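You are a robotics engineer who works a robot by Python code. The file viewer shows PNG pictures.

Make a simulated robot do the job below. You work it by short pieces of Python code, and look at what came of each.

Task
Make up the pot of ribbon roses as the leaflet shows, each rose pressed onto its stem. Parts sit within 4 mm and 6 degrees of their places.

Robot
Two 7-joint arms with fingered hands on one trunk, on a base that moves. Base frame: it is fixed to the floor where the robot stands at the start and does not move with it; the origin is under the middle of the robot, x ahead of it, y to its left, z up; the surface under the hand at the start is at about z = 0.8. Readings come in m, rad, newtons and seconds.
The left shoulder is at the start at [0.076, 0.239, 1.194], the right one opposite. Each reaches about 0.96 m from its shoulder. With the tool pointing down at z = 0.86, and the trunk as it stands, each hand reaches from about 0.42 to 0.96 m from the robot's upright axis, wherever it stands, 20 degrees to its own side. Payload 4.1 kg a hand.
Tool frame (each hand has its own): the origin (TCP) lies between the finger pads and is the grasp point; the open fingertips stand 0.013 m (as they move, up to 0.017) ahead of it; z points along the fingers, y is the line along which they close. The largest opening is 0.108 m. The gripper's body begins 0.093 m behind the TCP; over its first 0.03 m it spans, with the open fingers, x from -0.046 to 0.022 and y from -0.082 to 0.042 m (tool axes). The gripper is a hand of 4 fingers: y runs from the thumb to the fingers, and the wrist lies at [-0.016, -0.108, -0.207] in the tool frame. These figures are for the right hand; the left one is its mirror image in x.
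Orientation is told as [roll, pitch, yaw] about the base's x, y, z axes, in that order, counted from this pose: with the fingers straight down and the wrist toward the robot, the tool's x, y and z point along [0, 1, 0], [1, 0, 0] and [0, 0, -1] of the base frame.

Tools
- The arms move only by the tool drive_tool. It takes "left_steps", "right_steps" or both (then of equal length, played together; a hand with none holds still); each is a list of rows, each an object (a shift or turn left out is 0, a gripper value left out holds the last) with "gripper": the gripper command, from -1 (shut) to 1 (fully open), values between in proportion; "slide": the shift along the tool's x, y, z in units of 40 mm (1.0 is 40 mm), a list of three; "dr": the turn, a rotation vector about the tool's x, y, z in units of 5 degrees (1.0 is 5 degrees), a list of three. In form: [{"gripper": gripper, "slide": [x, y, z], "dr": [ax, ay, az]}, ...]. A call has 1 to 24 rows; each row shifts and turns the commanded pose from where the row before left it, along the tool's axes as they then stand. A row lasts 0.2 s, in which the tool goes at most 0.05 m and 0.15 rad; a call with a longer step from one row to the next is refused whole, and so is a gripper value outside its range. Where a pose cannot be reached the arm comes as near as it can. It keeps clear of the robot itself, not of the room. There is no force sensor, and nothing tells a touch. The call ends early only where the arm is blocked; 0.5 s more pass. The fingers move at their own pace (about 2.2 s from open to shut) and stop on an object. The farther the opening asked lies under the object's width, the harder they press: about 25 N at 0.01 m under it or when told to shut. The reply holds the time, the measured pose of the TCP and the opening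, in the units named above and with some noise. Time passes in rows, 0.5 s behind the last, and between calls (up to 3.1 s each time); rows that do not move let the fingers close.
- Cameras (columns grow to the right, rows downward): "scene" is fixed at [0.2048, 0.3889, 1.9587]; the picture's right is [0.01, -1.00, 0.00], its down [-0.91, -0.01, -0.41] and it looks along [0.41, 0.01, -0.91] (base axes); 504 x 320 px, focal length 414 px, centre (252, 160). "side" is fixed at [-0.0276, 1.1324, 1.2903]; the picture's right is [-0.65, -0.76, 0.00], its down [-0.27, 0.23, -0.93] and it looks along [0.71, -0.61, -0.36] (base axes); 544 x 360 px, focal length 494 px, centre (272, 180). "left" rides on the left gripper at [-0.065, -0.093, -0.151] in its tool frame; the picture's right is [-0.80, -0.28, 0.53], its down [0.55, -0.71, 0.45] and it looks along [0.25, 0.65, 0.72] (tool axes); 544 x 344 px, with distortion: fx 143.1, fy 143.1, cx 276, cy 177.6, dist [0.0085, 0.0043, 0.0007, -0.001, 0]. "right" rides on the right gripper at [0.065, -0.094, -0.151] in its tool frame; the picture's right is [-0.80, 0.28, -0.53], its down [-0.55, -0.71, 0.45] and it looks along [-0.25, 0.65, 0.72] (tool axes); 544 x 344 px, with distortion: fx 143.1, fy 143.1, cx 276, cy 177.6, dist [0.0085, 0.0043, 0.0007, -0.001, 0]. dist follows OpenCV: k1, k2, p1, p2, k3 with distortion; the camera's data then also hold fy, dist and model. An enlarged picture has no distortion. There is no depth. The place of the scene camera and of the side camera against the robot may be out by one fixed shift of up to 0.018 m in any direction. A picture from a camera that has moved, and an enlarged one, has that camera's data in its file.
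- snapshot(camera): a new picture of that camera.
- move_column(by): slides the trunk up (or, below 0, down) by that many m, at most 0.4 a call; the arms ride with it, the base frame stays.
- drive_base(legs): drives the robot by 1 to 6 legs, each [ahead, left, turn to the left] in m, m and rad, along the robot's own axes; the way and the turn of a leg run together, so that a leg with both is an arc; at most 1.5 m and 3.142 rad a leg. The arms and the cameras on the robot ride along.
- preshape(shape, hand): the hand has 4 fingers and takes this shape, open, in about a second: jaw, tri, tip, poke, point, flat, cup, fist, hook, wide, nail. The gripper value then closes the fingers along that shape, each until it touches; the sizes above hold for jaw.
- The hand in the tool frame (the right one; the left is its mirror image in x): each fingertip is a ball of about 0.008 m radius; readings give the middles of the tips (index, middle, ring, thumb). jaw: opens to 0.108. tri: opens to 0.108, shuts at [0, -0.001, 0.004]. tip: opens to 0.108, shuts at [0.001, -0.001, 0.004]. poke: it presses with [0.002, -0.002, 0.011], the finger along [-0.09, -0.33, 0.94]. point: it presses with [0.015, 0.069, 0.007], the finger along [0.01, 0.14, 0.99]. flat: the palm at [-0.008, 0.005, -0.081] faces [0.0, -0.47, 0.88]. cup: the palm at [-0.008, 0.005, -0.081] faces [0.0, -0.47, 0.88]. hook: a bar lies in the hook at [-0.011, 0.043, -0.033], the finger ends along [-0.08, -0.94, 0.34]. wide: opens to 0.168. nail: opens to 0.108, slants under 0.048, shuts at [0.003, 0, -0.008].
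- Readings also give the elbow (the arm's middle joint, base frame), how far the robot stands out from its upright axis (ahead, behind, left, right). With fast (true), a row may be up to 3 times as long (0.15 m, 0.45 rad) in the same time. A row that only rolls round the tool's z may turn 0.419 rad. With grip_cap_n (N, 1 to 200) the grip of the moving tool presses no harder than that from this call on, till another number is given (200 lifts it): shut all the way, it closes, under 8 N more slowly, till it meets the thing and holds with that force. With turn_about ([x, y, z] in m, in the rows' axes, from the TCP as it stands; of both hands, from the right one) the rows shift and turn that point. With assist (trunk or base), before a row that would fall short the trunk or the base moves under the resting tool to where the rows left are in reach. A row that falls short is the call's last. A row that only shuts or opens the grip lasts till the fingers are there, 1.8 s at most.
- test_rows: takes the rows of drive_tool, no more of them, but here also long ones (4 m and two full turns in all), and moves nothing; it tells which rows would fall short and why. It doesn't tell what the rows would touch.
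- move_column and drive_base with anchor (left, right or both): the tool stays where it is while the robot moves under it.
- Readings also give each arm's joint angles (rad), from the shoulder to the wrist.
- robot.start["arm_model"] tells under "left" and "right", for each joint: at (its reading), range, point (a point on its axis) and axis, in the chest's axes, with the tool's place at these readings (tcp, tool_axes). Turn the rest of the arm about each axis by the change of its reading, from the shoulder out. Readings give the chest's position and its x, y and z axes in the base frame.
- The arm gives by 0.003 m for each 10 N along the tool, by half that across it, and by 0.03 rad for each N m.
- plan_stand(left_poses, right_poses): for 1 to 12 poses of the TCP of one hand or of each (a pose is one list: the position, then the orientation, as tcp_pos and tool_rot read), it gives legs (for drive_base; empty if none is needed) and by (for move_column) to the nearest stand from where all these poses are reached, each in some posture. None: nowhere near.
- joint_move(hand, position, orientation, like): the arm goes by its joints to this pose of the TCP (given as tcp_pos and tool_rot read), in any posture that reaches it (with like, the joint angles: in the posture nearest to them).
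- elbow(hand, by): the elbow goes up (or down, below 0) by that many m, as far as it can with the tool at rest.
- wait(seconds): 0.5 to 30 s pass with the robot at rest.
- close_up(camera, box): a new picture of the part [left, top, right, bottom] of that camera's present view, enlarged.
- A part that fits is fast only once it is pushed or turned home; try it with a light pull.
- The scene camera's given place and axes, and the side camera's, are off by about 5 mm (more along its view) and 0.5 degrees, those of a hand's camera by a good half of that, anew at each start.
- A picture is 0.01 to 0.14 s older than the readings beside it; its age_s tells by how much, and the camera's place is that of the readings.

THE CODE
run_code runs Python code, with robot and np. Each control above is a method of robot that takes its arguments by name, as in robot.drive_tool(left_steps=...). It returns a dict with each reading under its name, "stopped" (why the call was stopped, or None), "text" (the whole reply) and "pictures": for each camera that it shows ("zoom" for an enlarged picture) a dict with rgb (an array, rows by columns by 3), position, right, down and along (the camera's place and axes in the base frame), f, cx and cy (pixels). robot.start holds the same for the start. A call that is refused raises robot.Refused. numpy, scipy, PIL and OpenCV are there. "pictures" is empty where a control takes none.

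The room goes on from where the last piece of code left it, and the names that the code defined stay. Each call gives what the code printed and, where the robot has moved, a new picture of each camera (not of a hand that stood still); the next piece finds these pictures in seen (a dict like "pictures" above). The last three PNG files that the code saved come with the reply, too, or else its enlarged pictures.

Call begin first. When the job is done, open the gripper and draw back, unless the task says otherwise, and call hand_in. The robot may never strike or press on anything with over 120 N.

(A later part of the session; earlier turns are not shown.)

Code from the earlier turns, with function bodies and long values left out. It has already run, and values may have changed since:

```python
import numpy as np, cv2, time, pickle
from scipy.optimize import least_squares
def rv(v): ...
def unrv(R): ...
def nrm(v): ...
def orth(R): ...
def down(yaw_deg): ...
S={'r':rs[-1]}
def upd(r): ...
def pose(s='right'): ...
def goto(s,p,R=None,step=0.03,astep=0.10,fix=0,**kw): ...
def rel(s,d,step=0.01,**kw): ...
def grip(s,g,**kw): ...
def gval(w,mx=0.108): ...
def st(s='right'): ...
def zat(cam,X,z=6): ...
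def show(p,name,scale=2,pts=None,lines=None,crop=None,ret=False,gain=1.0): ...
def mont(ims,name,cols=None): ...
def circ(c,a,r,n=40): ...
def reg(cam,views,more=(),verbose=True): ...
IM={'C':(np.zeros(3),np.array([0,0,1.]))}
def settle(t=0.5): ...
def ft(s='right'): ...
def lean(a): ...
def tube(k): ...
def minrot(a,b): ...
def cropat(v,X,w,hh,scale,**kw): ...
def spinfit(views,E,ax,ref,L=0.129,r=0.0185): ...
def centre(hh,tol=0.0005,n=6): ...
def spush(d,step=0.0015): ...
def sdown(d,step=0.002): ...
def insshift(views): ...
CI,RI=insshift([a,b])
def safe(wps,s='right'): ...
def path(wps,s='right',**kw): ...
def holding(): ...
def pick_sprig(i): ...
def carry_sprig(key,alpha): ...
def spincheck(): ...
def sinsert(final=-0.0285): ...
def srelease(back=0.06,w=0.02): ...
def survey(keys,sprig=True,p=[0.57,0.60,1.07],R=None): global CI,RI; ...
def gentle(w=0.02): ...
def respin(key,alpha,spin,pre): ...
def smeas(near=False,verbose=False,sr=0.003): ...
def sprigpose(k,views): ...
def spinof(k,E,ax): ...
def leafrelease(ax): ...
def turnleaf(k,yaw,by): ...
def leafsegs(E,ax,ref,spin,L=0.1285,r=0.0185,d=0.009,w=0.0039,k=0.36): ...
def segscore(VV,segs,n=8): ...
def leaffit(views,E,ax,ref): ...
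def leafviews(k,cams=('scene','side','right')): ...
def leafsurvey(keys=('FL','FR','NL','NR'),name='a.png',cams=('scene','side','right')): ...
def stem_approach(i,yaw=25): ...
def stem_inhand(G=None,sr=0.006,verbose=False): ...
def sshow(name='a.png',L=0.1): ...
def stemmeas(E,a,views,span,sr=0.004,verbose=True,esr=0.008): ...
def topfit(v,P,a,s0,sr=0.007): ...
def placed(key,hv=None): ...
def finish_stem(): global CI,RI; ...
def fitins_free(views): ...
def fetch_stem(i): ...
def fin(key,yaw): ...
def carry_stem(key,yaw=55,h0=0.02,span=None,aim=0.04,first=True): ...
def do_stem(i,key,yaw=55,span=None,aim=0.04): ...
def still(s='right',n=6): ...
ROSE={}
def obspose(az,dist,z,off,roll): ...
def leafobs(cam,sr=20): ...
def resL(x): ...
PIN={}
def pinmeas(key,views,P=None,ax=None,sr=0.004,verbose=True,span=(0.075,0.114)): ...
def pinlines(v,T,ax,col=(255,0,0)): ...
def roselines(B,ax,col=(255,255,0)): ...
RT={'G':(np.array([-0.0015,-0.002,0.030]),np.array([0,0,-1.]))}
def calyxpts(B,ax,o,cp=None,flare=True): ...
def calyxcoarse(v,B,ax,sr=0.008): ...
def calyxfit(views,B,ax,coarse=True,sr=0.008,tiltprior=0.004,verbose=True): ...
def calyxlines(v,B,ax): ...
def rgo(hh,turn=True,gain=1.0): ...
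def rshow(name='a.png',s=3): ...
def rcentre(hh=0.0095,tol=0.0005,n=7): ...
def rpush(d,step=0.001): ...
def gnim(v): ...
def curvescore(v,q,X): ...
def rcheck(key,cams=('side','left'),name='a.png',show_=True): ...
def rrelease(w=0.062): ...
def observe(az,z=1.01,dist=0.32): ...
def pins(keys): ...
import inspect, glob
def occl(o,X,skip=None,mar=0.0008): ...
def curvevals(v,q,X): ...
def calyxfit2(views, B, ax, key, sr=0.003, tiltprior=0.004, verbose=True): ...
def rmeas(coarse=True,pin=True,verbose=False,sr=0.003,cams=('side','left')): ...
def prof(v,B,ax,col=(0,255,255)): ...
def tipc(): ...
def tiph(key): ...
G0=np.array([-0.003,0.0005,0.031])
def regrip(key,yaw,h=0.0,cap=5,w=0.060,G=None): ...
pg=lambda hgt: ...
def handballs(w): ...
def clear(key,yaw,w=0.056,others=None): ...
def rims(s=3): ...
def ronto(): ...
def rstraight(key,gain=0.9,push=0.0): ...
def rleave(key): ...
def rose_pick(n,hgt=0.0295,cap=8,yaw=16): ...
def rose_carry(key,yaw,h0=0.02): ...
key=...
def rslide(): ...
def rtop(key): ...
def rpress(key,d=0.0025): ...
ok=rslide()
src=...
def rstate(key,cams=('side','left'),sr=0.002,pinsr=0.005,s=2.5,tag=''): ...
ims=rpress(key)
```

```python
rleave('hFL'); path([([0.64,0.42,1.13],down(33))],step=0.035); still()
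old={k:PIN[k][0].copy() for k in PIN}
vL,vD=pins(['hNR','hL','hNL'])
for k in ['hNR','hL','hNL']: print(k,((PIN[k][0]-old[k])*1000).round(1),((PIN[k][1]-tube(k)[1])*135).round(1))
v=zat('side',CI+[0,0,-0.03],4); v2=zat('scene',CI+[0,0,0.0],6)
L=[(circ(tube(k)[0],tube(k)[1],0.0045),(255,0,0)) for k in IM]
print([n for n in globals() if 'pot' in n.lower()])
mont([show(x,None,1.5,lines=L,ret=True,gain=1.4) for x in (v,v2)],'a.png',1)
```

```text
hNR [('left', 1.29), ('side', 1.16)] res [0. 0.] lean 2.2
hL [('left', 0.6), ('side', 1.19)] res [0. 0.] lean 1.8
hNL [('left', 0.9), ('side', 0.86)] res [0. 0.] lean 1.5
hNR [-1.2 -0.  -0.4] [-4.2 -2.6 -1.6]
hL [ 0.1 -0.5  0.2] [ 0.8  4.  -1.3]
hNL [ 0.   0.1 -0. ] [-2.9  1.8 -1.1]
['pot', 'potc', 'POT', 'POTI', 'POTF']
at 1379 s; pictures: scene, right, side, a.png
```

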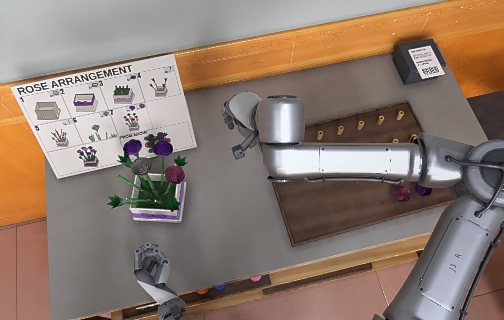

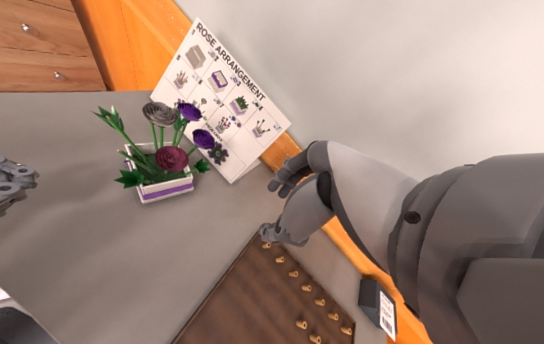

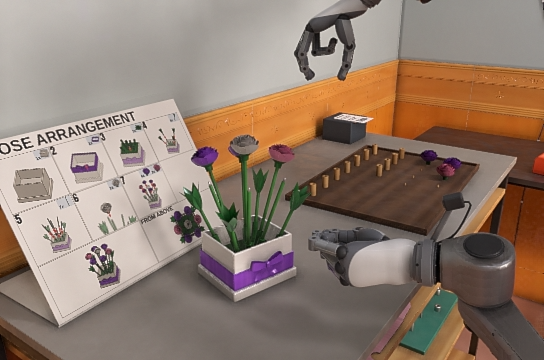

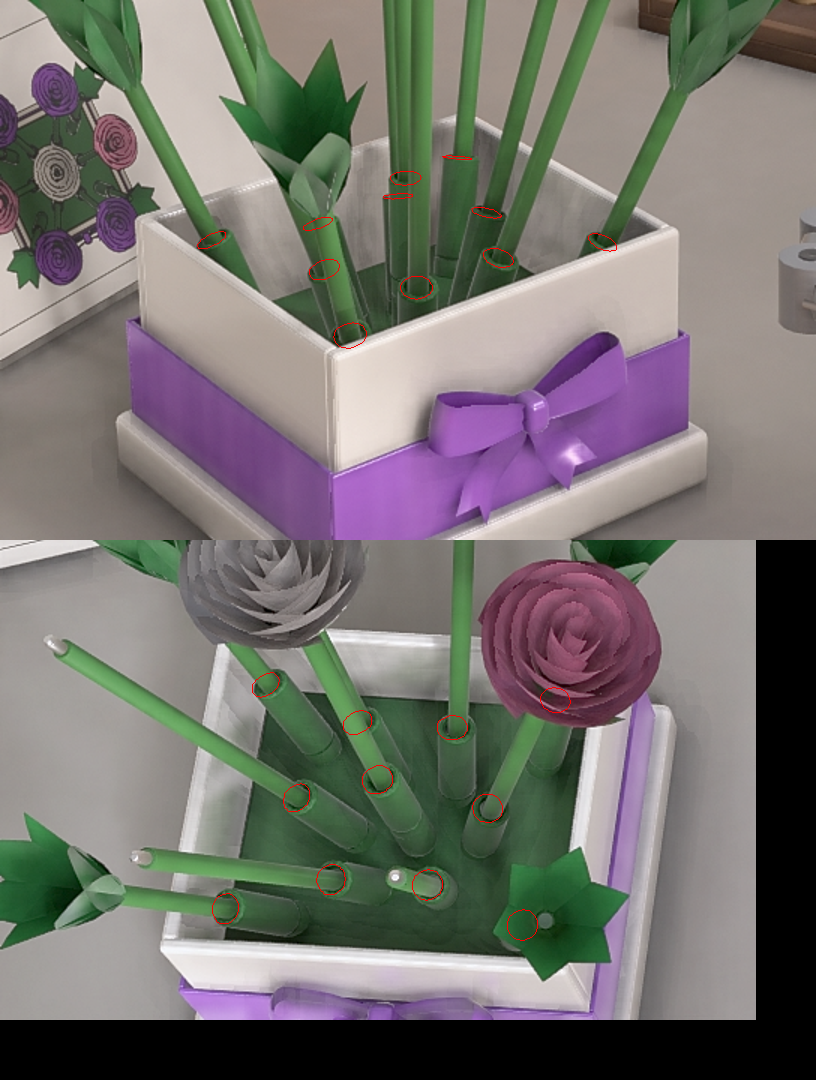

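```python
for yaw in (50,60,70):
    T,ax=PIN['hNR']; Rw=lean(ax)@down(yaw); pw=T-Rw@G0
    try: safe([(pw+ax*0.1,Rw),(pw,Rw)],'right'); print(yaw,'ok',(pw+Rw@np.array([0.065,-0.094,-0.151])).round(3))
    except Exception as e: print(yaw,e)
rose_pick('purD')
```

```text
50 ok [0.369 0.577 1.124]
60 ok [0.376 0.558 1.123]
70 ok [0.386 0.54  1.124]
goto err mm [-1.6  2.8 -0.2] deg 0.35
goto err mm [ 0.4  0.4 50. ] deg 0.12
tcp-aim [ 0.4 -0.6  0.1]
1396.0 0.0403 [[10.2, 27.0, 3.4], [-9.3, 28.9, 3.2], [-26.6, -4.8, -71.1], [-1.4, -28.2, 3.5]]
1397.6 0.0402 [[10.2, 27.0, 3.4], [-9.3, 28.9, 3.2], [-26.6, -4.8, -71.1], [-1.4, -28.2, 3.5]]
at 1398 s; pictures: scene, right, side, a.png
```

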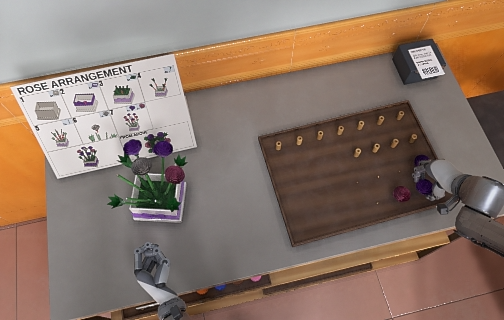

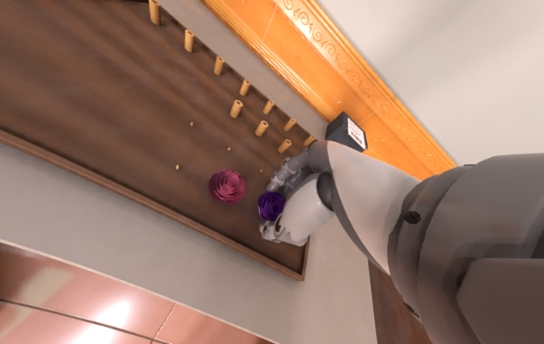

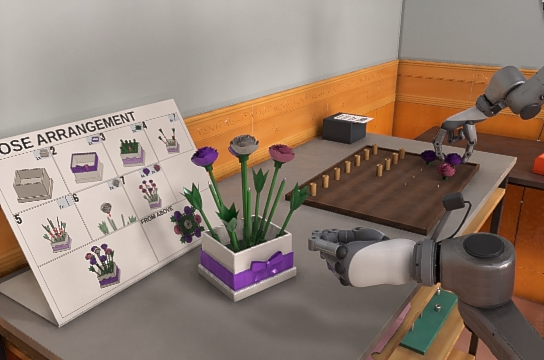

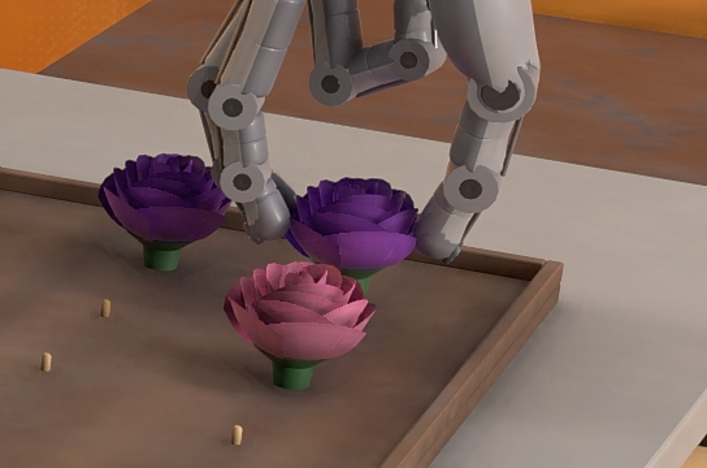

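```python
rel('right',[0,0,0.045],step=0.012)
rose_carry('hNR',60,0.020); key='hNR'
rmeas(sr=0.006,pin=0.004,verbose=True); mont(rims(4),'a.png')
```

```text
goto err mm [   4.5 -174.4  -60.1] deg 8.44
goto err mm [ 121.8 -345.4  -57.4] deg 33.17
1415.8 0.0407 [[10.4, 25.8, 3.4], [-9.3, 28.9, 3.2], [-26.6, -4.8, -71.1], [-2.2, -27.1, 3.1]]
calyx score [0.85 0.8 ] visible [1.0, 1.0]
hNR [('side', 1.32), ('left', 1.48)] res [0. 0.] lean 2.2
gap 22.4 lat [-1.01 -1.47 -0.55] ang 2.9 | in hand [-3.9  0.5 29.7] open 0.0407 sc [0.85 0.8 ] [1.0, 1.0]
at 1416 s; pictures: scene, right, side, a.png
```

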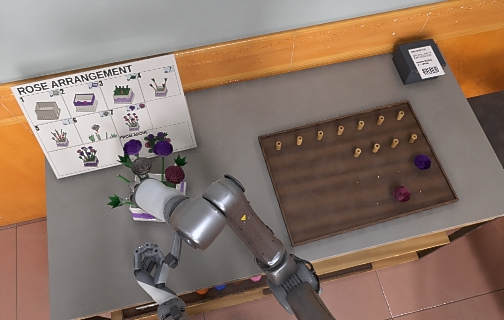

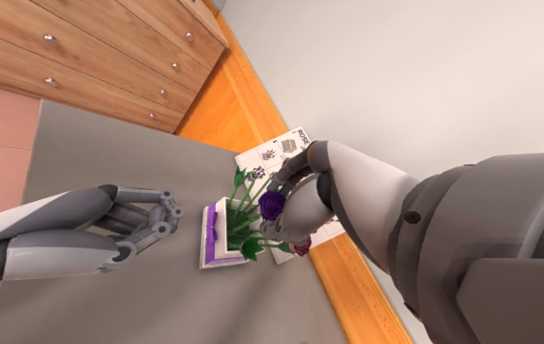

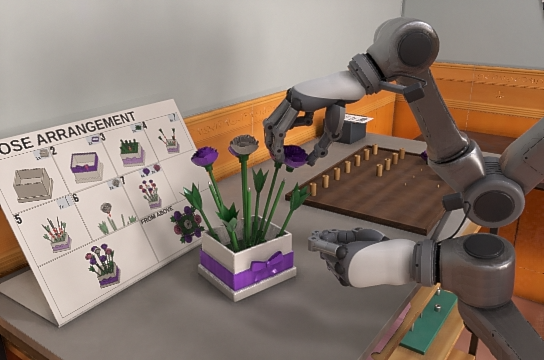

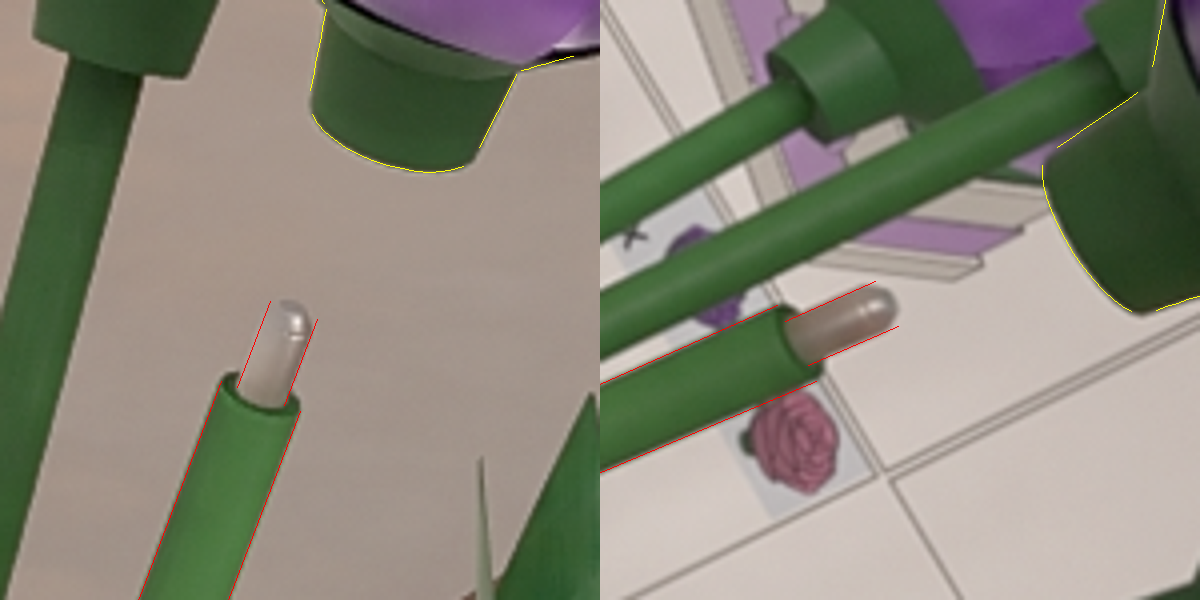

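```python
st(); print(S['r']['chest_position'] if 'chest_position' in S['r'] else [k for k in S['r']])
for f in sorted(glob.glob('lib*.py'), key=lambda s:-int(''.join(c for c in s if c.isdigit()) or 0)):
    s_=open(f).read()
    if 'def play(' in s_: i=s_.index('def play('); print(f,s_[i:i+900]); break
print([ (j['range']) for j in robot.start['arm_model']['right']['joints']] if 'joints' in robot.start['arm_model']['right'] else robot.start['arm_model']['right'])
```

```text
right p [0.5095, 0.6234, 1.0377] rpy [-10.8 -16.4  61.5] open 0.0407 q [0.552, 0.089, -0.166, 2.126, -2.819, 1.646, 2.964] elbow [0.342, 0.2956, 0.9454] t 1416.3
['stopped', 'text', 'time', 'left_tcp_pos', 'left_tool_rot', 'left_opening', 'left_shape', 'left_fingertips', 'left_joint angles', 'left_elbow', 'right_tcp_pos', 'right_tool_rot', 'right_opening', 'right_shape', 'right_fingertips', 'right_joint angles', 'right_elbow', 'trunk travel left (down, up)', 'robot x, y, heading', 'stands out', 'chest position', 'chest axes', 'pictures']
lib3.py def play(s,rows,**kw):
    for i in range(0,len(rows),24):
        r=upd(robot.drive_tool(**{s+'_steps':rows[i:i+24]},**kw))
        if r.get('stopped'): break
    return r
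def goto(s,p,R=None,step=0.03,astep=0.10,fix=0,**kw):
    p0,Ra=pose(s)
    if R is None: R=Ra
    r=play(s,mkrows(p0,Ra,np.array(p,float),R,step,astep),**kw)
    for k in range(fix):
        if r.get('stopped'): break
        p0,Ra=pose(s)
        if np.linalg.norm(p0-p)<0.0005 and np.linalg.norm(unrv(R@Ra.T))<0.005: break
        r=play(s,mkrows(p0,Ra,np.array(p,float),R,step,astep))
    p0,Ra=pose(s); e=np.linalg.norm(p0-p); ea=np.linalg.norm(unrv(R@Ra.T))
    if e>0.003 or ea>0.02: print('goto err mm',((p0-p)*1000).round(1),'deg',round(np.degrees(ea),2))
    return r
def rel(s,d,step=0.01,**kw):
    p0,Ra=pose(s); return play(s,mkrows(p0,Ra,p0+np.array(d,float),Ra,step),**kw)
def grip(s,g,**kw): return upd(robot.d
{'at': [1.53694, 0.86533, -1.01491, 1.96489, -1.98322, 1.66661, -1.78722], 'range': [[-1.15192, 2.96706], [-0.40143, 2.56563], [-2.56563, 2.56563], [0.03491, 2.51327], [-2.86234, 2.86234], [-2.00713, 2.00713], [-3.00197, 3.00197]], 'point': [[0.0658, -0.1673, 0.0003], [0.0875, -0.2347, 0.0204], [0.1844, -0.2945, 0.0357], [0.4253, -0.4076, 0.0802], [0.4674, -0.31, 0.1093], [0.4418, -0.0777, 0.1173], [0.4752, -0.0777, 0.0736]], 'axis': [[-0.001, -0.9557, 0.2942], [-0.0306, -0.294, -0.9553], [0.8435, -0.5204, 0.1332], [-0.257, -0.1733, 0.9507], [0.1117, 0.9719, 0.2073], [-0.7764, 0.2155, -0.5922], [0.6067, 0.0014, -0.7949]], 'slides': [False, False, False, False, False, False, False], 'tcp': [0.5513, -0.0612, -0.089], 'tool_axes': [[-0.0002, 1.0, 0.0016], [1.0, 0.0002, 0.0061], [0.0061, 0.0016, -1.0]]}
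at 1416 s; pictures: none, as the robot has not moved
```

```python
src='''
def path(wps,s='right',**kw):
    safe(wps,s)
    for w in wps:
        for k in range(3):
            r=goto(s,*w,**kw)
            if r.get('stopped'): raise RuntimeError('stopped '+str(r['stopped']))
            if np.linalg.norm(pose(s)[0]-np.array(w[0]))<0.008: break
            print(r['text'][:260].replace(chr(10),' '))
        else: raise RuntimeError('short of waypoint')
'''
open('lib45.py','w').write(src); exec(src)
T,at=PIN['hNR']; p0,R0_=pose(); a=p0+at*0.05
path([(a,R0_),([a[0],a[1]-0.03,1.12],R0_),([0.52,0.42,1.12],down(40)),([0.55,0.22,1.10],down(25))],step=0.03); st(); ft()
```

```text
Traceback (most recent call last):
  File "code152", line 14, in <module>
    path([(a,R0_),([a[0],a[1]-0.03,1.12],R0_),([0.52,0.42,1.12],down(40)),([0.55,0.22,1.10],down(25))],step=0.03); st(); ft()
    ~~~~^^^^^^^^^^^^^^^^^^^^^^^^^^^^^^^^^^^^^^^^^^^^^^^^^^^^^^^^^^^^^^^^^^^^^^^^^^^^^^^^^^^^^^^^^^^^^^^^^^^^^^^^^
RuntimeError: right hand would fall short: row 3, 4 (row 3: joint 6, 7 at its end (1 is at the shoulder); short by 0.137 m and 0.401 rad; another posture of the arm reaches the last pose; with assist the robot looks for a place from which the rows are in reach)
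right fingertips at the last pose, as now bent (base frame): [[0.569, 0.24, 1.096], [0.58, 0.224, 1.096], [0.557, 0.194, 1.171], [0.526, 0.207, 1.097]]
at 1416 s; pictures: scene, side
```

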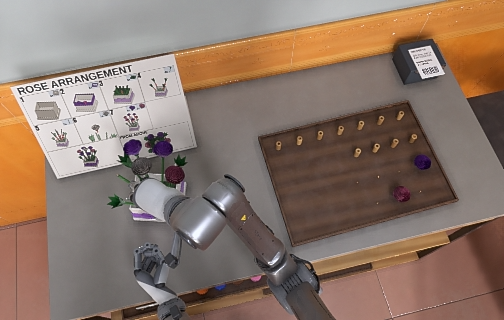

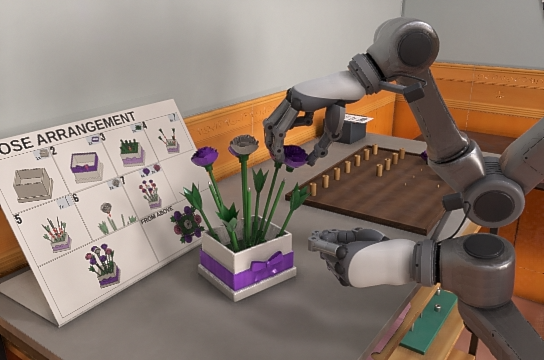

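```python
def ok(wps,s='right'):
    try: safe(wps,s); return 'ok'
    except Exception as e: return str(e)[:170]
p0,R0_=pose(); a=p0+at*0.05; print(a)
for e in ([0.50,0.42,1.10],[0.52,0.30,1.10],[0.55,0.20,1.10],[0.58,0.25,1.08],[0.6,0.1,1.08]):
    print(e,ok([(a,R0_),([a[0],a[1]-0.05,1.10],R0_),(e,R0_)]))
```

```text
[0.4949 0.6157 1.0849]
[0.5, 0.42, 1.1] ok
[0.52, 0.3, 1.1] ok
[0.55, 0.2, 1.1] ok
[0.58, 0.25, 1.08] ok
[0.6, 0.1, 1.08] ok
at 1416 s; pictures: scene, side
```

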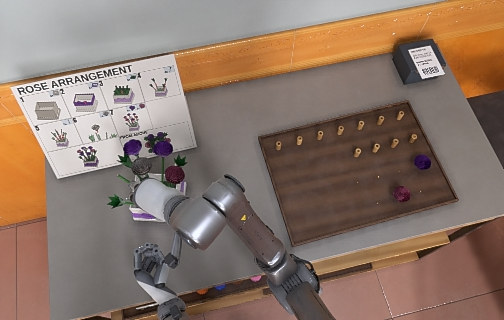

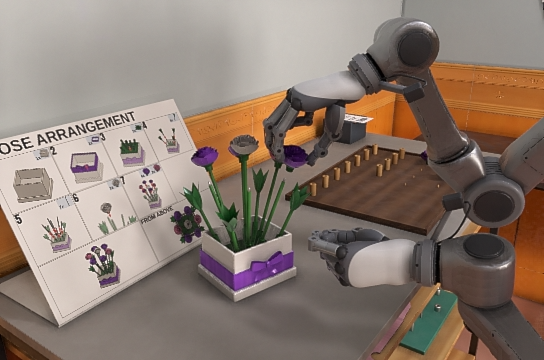

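```python
path([(a,R0_),([a[0],a[1]-0.05,1.10],R0_),([0.56,0.18,1.10],R0_)],step=0.03); st(); ft()
QG=[1.342,0.859,-1.258,1.653,1.44,-0.84,0.709]
try:
    r=upd(robot.joint_move(hand='right',position=[0.62,0.20,1.12],orientation=[0,0,float(np.radians(25))],like=QG)); print(r['stopped'])
except robot.Refused as e: print('refused',e)
st(); ft()
```

```text
goto err mm [-2.1  2.1 -0.7] deg 0.11
right p [0.5579, 0.1821, 1.0993] rpy [-10.7 -16.4  61.4] open 0.0395 q [0.15, 0.721, 0.752, 2.037, -1.799, 1.719, 2.517] elbow [0.2899, -0.0026, 0.9884] t 1424.0
1424.0 0.0395 [[10.4, 25.8, 3.4], [-9.0, 28.1, 3.8], [-26.6, -4.8, -71.1], [-2.2, -27.1, 3.1]]
refused it found no way there; nothing moved
right p [0.5579, 0.1821, 1.0993] rpy [-10.7 -16.4  61.4] open 0.0395 q [0.15, 0.721, 0.752, 2.037, -1.799, 1.719, 2.517] elbow [0.2899, -0.0026, 0.9884] t 1424.0
1424.0 0.0395 [[10.4, 25.8, 3.4], [-9.0, 28.1, 3.8], [-26.6, -4.8, -71.1], [-2.2, -27.1, 3.1]]
at 1424 s; pictures: scene, right, side
```

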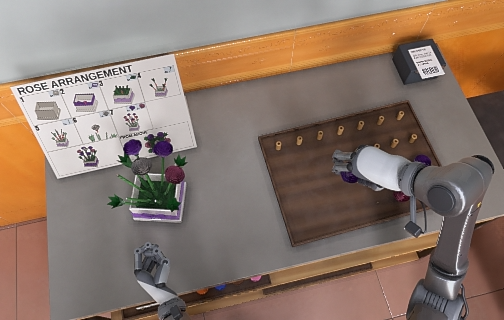

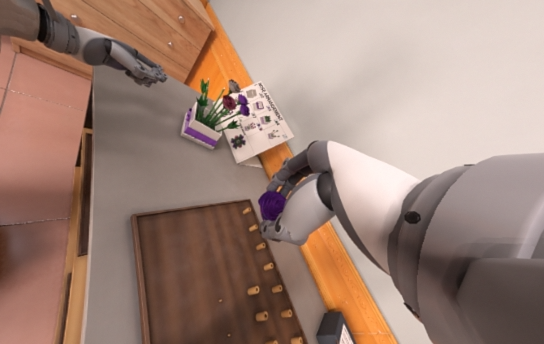

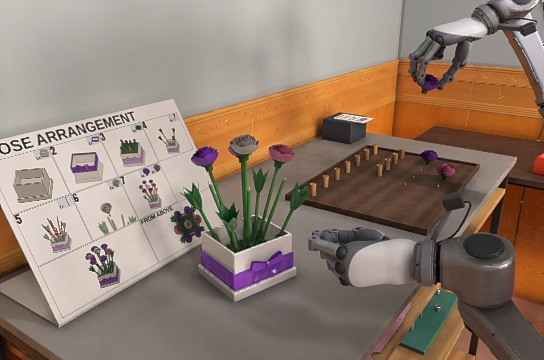

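```python
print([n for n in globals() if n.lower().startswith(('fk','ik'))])
src='''
AM=robot.start['arm_model']
def fk2(q,s='right'):
    m=AM[s]; R=np.eye(3); t=np.zeros(3); pts=[]
    for i in range(7):
        P=np.array(m['point'][i]); pts.append(R@P+t); Ri=rv(nrm(np.array(m['axis'][i]))*(q[i]-m['at'][i])); t=t+R@(P-Ri@P); R=R@Ri
    C=np.array(S['r']['chest axes']).T; c=np.array(S['r']['chest position'])
    return c+C@(R@np.array(m['tcp'])+t), C@R@np.array(m['tool_axes']).T, c+np.array(pts)@C.T
def ik2(p,R,q0,w=None,s='right',wq=0.02):
    lo,hi=np.array(AM[s]['range']).T; w=np.ones(7) if w is None else np.array(w)
    def res(q):
        a,b,_=fk2(q,s); return np.r_[(a-p)*10,unrv(orth(b)@R.T)*2,(q-q0)*wq*w]
    return least_squares(res,np.clip(q0,lo+0.03,hi-0.03),bounds=(lo+0.02,hi-0.02)).x
def torpy(R):
    from scipy.spatial.transform import Rotation as Ro
    return [float(x) for x in Ro.from_matrix(orth(R)@down(0).T).as_euler('xyz')]
'''
open('lib46.py','w').write(src); exec(src)
q=np.array(S['r']['right_joint angles']); p,R,pts=fk2(q); print(p,pose()[0],np.degrees(torpy(R)),pts.round(3), S['r']['chest position'])
for nm,(P,Rr) in dict(purD=(ROSE['purD']+[0,0,0.03],down(16)),purDup=(ROSE['purD']+[0,0,0.13],down(16)),pinkB=(ROSE['pinkB']+[0,0,0.03],down(16)),purB=(ROSE['purB']+[0,0,0.03],down(16)),mid=(np.array([0.62,0.2,1.12]),down(25)),hNR=(PIN['hNR'][0]+PIN['hNR'][1]*0.03,lean(PIN['hNR'][1])@down(60))).items():
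    qq=ik2(P,Rr,np.array(QG)); print(nm,qq.round(2),fk2(qq)[2][3].round(2),np.linalg.norm(fk2(qq)[0]-P).round(4))
```

```text
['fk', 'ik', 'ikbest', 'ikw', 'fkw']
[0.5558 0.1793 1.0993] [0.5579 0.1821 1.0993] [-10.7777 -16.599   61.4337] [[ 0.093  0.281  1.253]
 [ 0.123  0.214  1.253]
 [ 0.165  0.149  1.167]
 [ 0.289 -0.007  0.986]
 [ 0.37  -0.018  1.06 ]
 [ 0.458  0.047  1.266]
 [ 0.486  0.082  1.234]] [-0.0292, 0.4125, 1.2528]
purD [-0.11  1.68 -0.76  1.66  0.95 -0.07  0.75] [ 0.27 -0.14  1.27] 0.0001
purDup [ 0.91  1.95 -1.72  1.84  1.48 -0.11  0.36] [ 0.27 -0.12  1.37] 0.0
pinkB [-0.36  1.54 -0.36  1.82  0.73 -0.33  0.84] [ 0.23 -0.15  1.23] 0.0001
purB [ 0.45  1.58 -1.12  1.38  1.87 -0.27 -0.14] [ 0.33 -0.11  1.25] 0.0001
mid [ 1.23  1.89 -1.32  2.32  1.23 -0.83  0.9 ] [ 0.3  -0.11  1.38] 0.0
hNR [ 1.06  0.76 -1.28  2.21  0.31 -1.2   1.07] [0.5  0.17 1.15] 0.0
at 1424 s; pictures: none, as the robot has not moved
```

```python
q0=np.array(S['r']['right_joint angles'])
def seg(qa,qb):
    Z=[fk2(qa+(qb-qa)*t) for t in np.linspace(0,1,15)]; P=np.array([z[0] for z in Z]); d=P[-1]-P[0]; u=np.clip((P-P[0])@d/(d@d),0,1)
    dev=np.linalg.norm(P-P[0]-u[:,None]*d,axis=1).max(); sink=min(P[0,2],P[-1,2])-P[:,2].min()
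    low=min(z[2][3:,2].min() for z in Z); tl=max(np.degrees(np.arccos(-z[1][2,2]/np.linalg.norm(z[1][:,2]))) for z in Z)
    return dev,sink,P[:,2].min(),low,tl,P[:,1].max(),P[:,0].max()
qm=ik2(np.array([0.62,0.2,1.10]),down(25),np.array([0.8,1.4,-1.0,2.0,1.2,-0.8,0.7])); print(qm.round(2))
best=[]; rng=np.random.default_rng(0)
for it in range(400):
    P=np.array([rng.uniform(0.5,0.7),rng.uniform(-0.2,0.1),rng.uniform(0.98,1.12)]); Rr=rv(np.r_[rng.normal(0,0.25,2),0])@down(rng.uniform(-30,80))
    seed=np.array([0.4,1.5,-0.7,1.8,-1.8,0.1,2.5]); qa=ik2(P,Rr,seed,w=[1,1,1,1,1,60,3],wq=0.03); qa[5]=0.15
    if qa[6]>2.8: continue
    qb=qa+[0,0,0,0,np.pi,-0.3,-np.pi]
    if qb[4]>2.6: continue
    ss=[seg(q0,qa),seg(qa,qb),seg(qb,qm)]
    cost=max(s[0] for s in ss)/0.2+max(s[1] for s in ss)/0.05+max(s[4] for s in ss)/90+5*max(0,0.97-min(s[2] for s in ss))*10
    best.append((cost,qa,qb,ss))
    if len(best)>60: break
best.sort(key=lambda x:x[0])
for c,qa,qb,ss in best[:3]: print(round(c,2),qa.round(2),fk2(qa)[0].round(2),fk2(qb)[0].round(2),'\n',np.round(ss,2))
```

```text
[ 0.82  1.86 -0.94  2.32  1.18 -0.82  0.93]
0.72 [-0.69  2.09  0.07  1.68 -0.79  0.15  2.76] [0.69 0.09 1.04] [ 0.7  -0.03  1.02] 
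 [[ 0.02  0.    1.04  0.99 19.73  0.18  0.69]
 [ 0.1   0.    1.02  1.17 16.09  0.1   0.76]
 [ 0.03  0.    1.02  1.17  7.71  0.2   0.7 ]]
1.07 [ 1.22  2.32 -2.01  1.76 -0.68  0.15  2.61] [ 0.56 -0.14  1.05] [ 0.51 -0.25  1.  ] 
 [[ 0.17  0.    1.05  0.99 21.22  0.35  0.62]
 [ 0.1   0.    1.    1.15 16.63 -0.14  0.6 ]
 [ 0.04  0.    1.    1.15  9.11  0.2   0.62]]
1.14 [ 0.24  2.25 -1.13  1.97 -0.65  0.15  2.6 ] [ 0.54 -0.01  1.02] [ 0.51 -0.13  0.99] 
 [[ 0.12  0.01  1.    0.99 20.54  0.3   0.56]
 [ 0.1   0.    0.99  1.16  8.19 -0.01  0.61]
 [ 0.05  0.01  0.98  1.15 14.36  0.2   0.62]]
at 1424 s; pictures: none, as the robot has not moved
```

```python
c,qa,qb,ss=best[0]
def jm(q):
    p,R,_=fk2(q)
    r=upd(robot.joint_move(hand='right',position=[float(x) for x in p],orientation=torpy(R),like=[float(x) for x in q])); print(r['stopped'],np.round(q,2)); st(); ft()
    return np.abs(np.array(S['r']['right_joint angles'])-q).max()
try:
    for q in (qa,qb,qm):
        e=jm(q)
        if e>0.8: print('other posture'); break
except robot.Refused as e: print('refused',e)
```

```text
None [-0.69  2.09  0.07  1.68 -0.79  0.15  2.76]
right p [0.6857, 0.0927, 1.0447] rpy [-2.8 -7.4 23.3] open 0.039 q [-0.618, 2.086, -0.01, 1.693, -0.764, 0.141, 2.731] elbow [0.3003, -0.0813, 1.4148] t 1428.2
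1428.2 0.039 [[10.4, 25.8, 3.4], [-9.0, 28.1, 3.8], [-26.6, -4.8, -71.1], [-2.2, -27.1, 3.1]]
refused it found no way there; nothing moved
at 1428 s; pictures: scene, right, side
```

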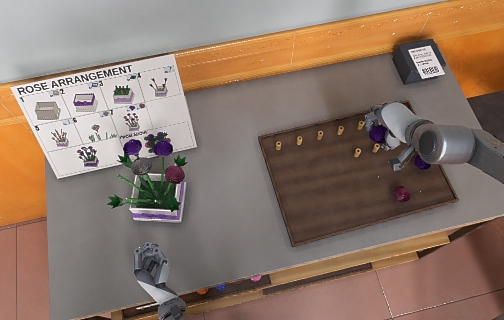

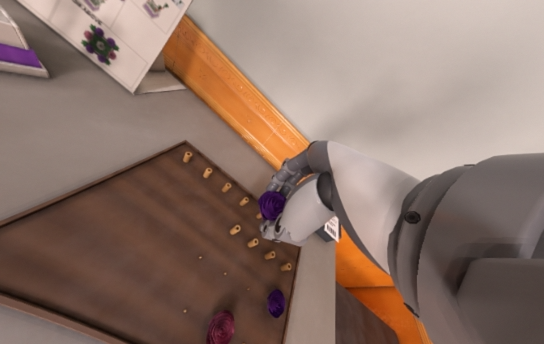

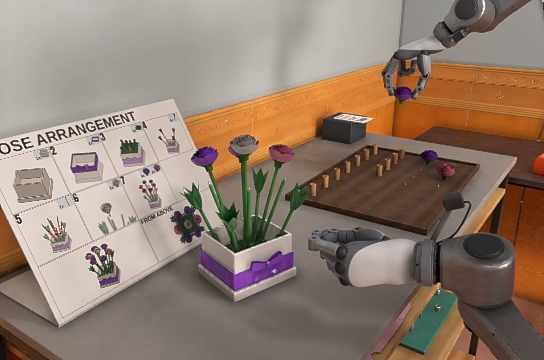

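```python
qa2=np.array(S['r']['right_joint angles'])
try:
    for t in (0.25,0.5,0.75,1.0):
        e=jm(qa2+(qb-qa2)*t)
        if e>0.5: print('other posture'); break
except robot.Refused as e: print('refused',e)
```

```text
None [-0.64  2.09  0.01  1.69  0.02  0.07  1.95]
right p [0.7338, 0.0756, 1.0903] rpy [ -2.3 -13.5  24. ] open 0.0386 q [-0.62, 2.068, 0.003, 1.667, -0.099, 0.098, 2.053] elbow [0.2975, -0.0843, 1.408] t 1429.7
1429.7 0.0386 [[10.3, 25.4, 3.9], [-9.6, 27.7, 3.7], [-26.6, -4.8, -71.1], [-2.2, -27.1, 3.1]]
None [-0.66  2.09  0.03  1.68  0.8  -0.    1.17]
right p [0.7607, 0.0168, 1.0997] rpy [ -5.  -14.8  21.7] open 0.0382 q [-0.607, 2.084, -0.045, 1.655, 0.567, 0.047, 1.396] elbow [0.3011, -0.081, 1.414] t 1431.4
1431.4 0.0382 [[10.3, 25.4, 3.9], [-8.9, 28.6, 3.9], [-26.6, -4.8, -71.1], [-2.2, -27.1, 3.1]]
refused it found no way there; nothing moved
at 1431 s; pictures: scene, right, side
```

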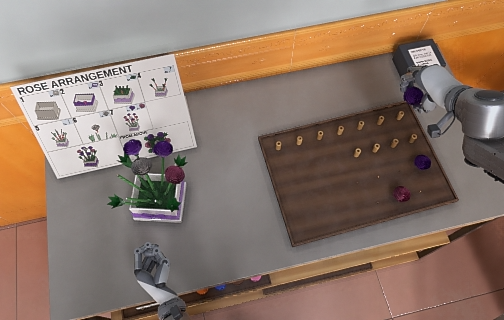

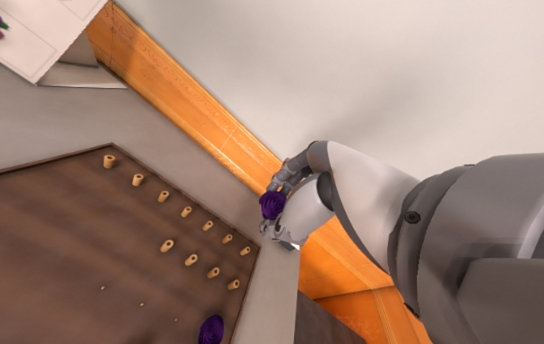

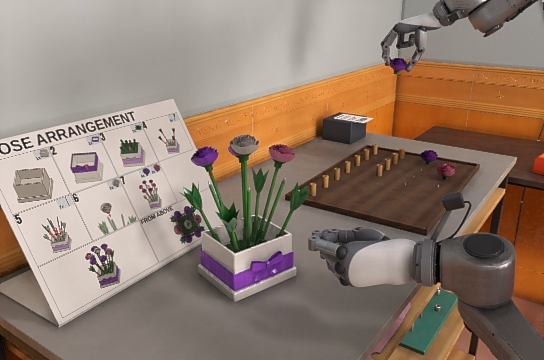

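```python
qc=np.array(S['r']['right_joint angles']); print(np.round(seg(qc,qm),2))
try:
    for t in (0.5,1.0):
        e=jm(qc+(qm-qc)*t)
        if e>0.5: print('other posture'); break
except robot.Refused as e: print('refused',e)
```

```text
[ 0.02  0.    1.1   1.24 17.06  0.2   0.76]
None [ 0.11  1.97 -0.49  1.99  0.87 -0.39  1.16]
right p [0.7203, 0.0736, 1.115] rpy [ -0.5 -13.6  14.1] open 0.0376 q [0.084, 2.018, -0.511, 1.986, 0.846, -0.33, 1.213] elbow [0.2729, -0.1008, 1.4056] t 1433.3
1433.3 0.0376 [[10.3, 25.4, 3.9], [-9.2, 27.1, 3.8], [-26.6, -4.8, -71.1], [-2.2, -27.1, 3.1]]
None [ 0.82  1.86 -0.94  2.32  1.18 -0.82  0.93]
right p [0.6201, 0.1998, 1.1003] rpy [ 0.1  0.1 25. ] open 0.0369 q [0.71, 1.873, -0.841, 2.321, 1.183, -0.803, 0.927] elbow [0.2936, -0.1089, 1.3685] t 1435.9
1435.9 0.0369 [[9.7, 23.6, 3.5], [-9.2, 27.1, 3.8], [-26.6, -4.8, -71.1], [-2.3, -25.6, 2.5]]
at 1436 s; pictures: scene, right, side
```

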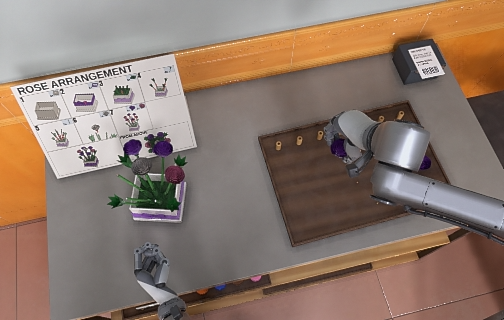

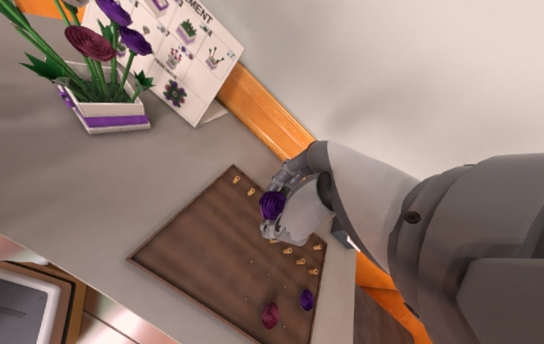

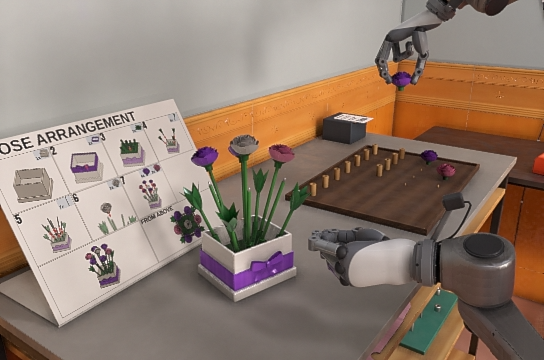

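```python
src='''
def rose_carry(key,yaw,h0=0.02):
    T,ax=PIN[key]; G=RT['G']; Rw=lean(ax)@down(yaw); Rw=minrot(Rw@G[1],ax)@Rw; pw=T+ax*h0-Rw@G[0]; p0,R0_=pose()
    hi=pw+ax*0.05; hi2=np.array([hi[0],hi[1],max(hi[2],1.135)])
    path(([([p0[0],p0[1],p0[2]+0.045],R0_),([p0[0],p0[1]+0.08,0.98],R0_)] if p0[2]<0.95 else [])+[([0.62,0.42,1.135],down((yaw+16)/2)),(hi2,Rw),(hi,Rw)],step=0.035); goto('right',pw,Rw,step=0.012); RT['key']=key; still(); ft(); st()
'''
open('lib47.py','w').write(src); exec(src)
RT['G']=(np.array([-0.0035,0.0005,0.027]),np.array([0,0,-1.]))
rose_carry('hNR',60,0.020); key='hNR'
rmeas(sr=0.007,pin=0.004,verbose=True); mont(rims(4),'a.png')
```

```text
1445.8 0.0351 [[9.7, 23.6, 3.5], [-9.2, 27.1, 3.8], [-26.8, -5.8, -70.7], [-2.3, -25.6, 2.5]]
right p [0.5118, 0.625, 1.0336] rpy [-10.9 -16.   61.5] open 0.0351 q [1.058, 0.757, -1.243, 2.269, 0.337, -1.276, 1.052] elbow [0.4995, 0.169, 1.1466] t 1445.8
calyx score [0.78 0.83] visible [1.0, 1.0]
hNR [('side', 1.23), ('left', 1.46)] res [0. 0.] lean 2.2
gap 20.2 lat [-0.5  -2.45 -0.55] ang 1.7 | in hand [-4.2 -1.2 27.1] open 0.0348 sc [0.78 0.83] [1.0, 1.0]
at 1446 s; pictures: scene, right, side, a.png
```

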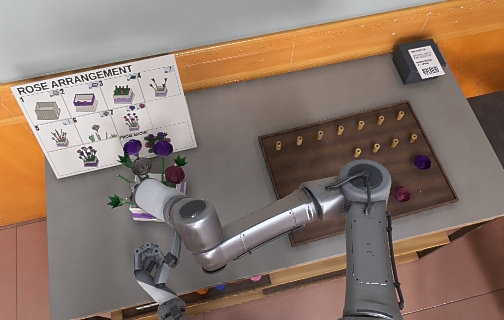

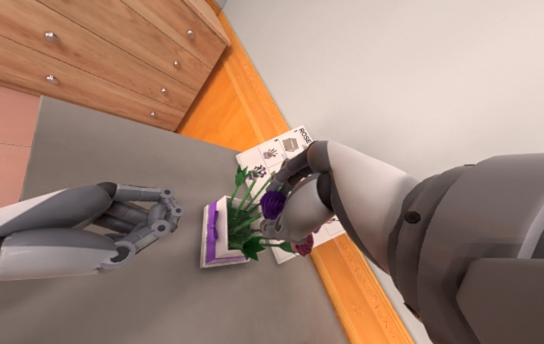

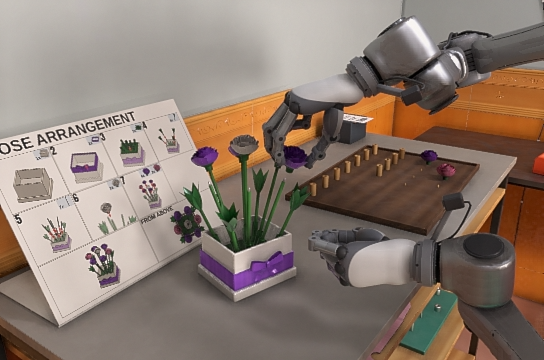

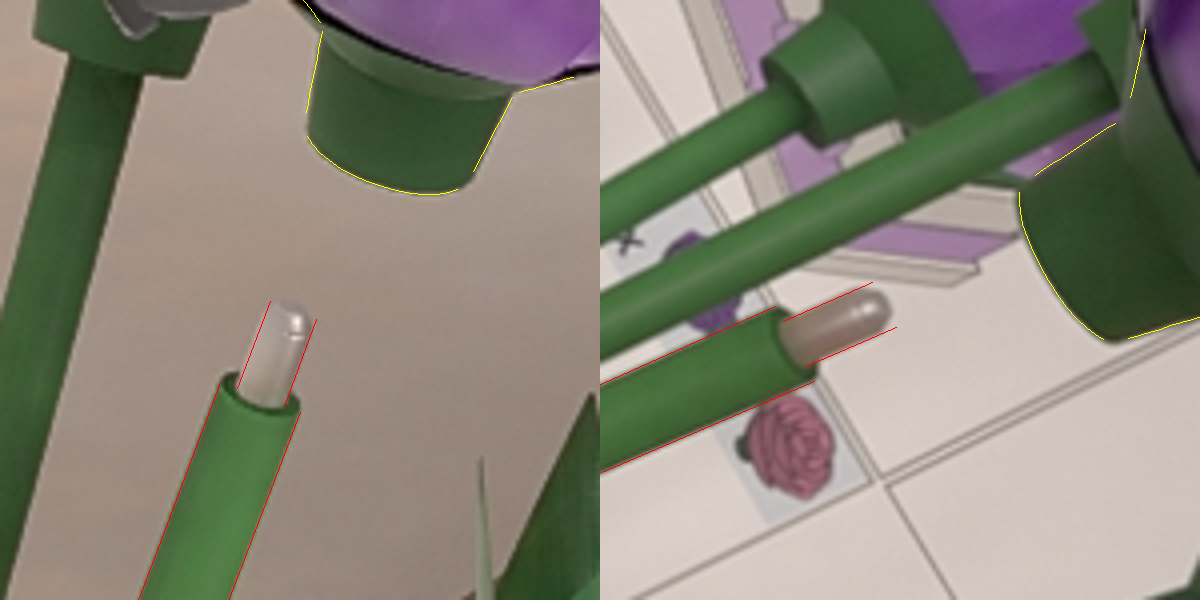

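```python
rgo(0.012); rmeas(sr=0.003); okc=rcentre(0.009); print(okc); ims=rims()
if okc and RT['sc'].min()>0.5:
    okc=rslide(); print(okc); ims+=rims()
mont(ims,'a.png',2)
```

```text
gap 11.9 lat [0.47 0.46 0.22] ang 0.5 | in hand [-4.1 -0.4 26.5] open 0.0349 sc [0.78 0.66] [1.0, 1.0]
gap 9.2 lat [ 0.18 -0.31  0.01] ang 2.2 | in hand [-4.7 -0.5 27.1] open 0.035 sc [0.77 0.65] [1.0, 1.0]
True
gap 6.2 lat [ 0.1  -0.54 -0.06] ang 2.6 | in hand [-4.3  0.6 26.9] open 0.0358 sc [0.75 0.66] [1.0, 1.0]
gap 3.0 lat [0.23 0.02 0.08] ang 3.1 | in hand [-4.7 -0.2 27. ] open 0.0352 sc [0.7  0.58] [1.0, 1.0]
gap 0.5 lat [0.33 0.06 0.11] ang 2.5 | in hand [-4.4 -1.3 26.1] open 0.0351 sc [0.7  0.49] [1.0, 1.0]
True
at 1454 s; pictures: scene, right, side, a.png
```

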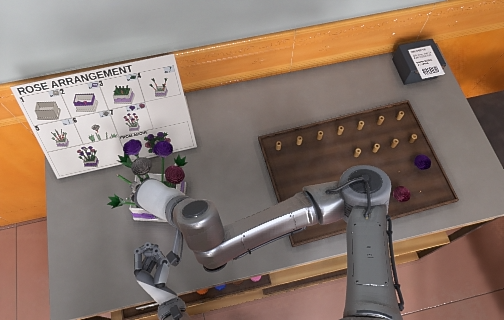

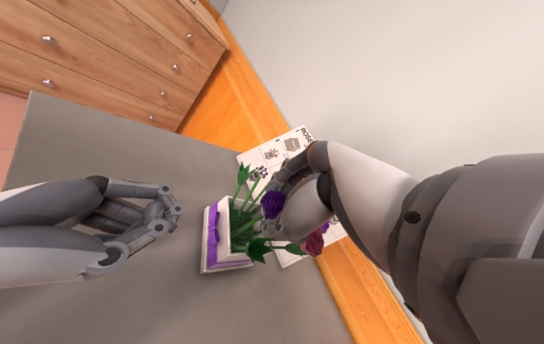

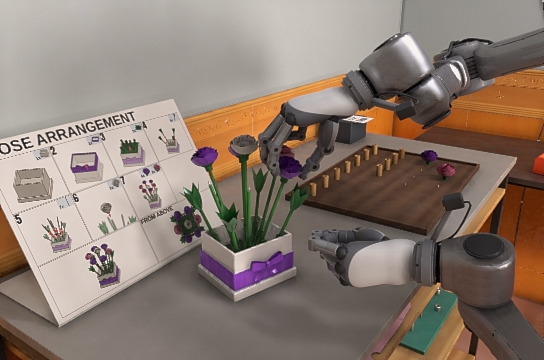

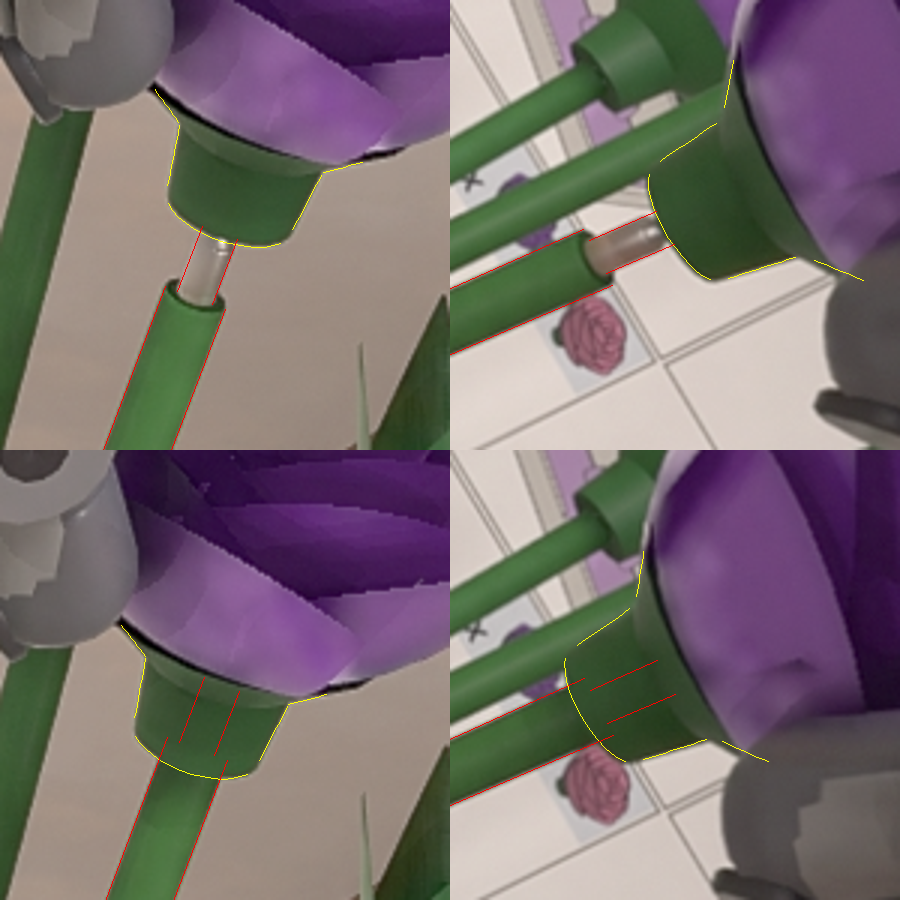

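```python
src='''
def rtop(key):
    T,at=PIN[key]; tl0=tiph(key)[1]; grip('right',gval(0.050)); settle(); th,tl=tiph(key); rel('right',at*(0.0395-th),step=0.004); still(); ims=rstate(key,tag='open')
    T,at=PIN[key]; e=RT['ax']-at; e-=(e@at)*at; o=tl0+e*0.020-tiph(key)[1]; o*=min(1,0.005/np.linalg.norm(o)); rel('right',o,step=0.003); settle()
    grip('right',-1,grip_cap_n=7); settle(2.0); ims+=rstate(key,tag='shut'); print(RT['ax']-PIN[key][1]); return ims
'''
open('lib48.py','w').write(src); exec(src)
mont(rtop(key),'a.png',2)
```

```text
open gap 0.94 lat 0.52 ang 12.5 lean 2.3 [-4.4 -2.4 -1.7] | tips h 40.4 [-2.9  2.3 -0.5] open 0.0499 [0.66 0.49]
shut gap 0.61 lat 0.44 ang 13.5 lean 2.1 [-3.1 -3.7 -1.5] | tips h 40.2 [-8.1  6.8 -1.3] open 0.0288 [0.74 0.56]
[-0.1994  0.1001 -0.0717]
at 1464 s; pictures: scene, right, side, a.png
```

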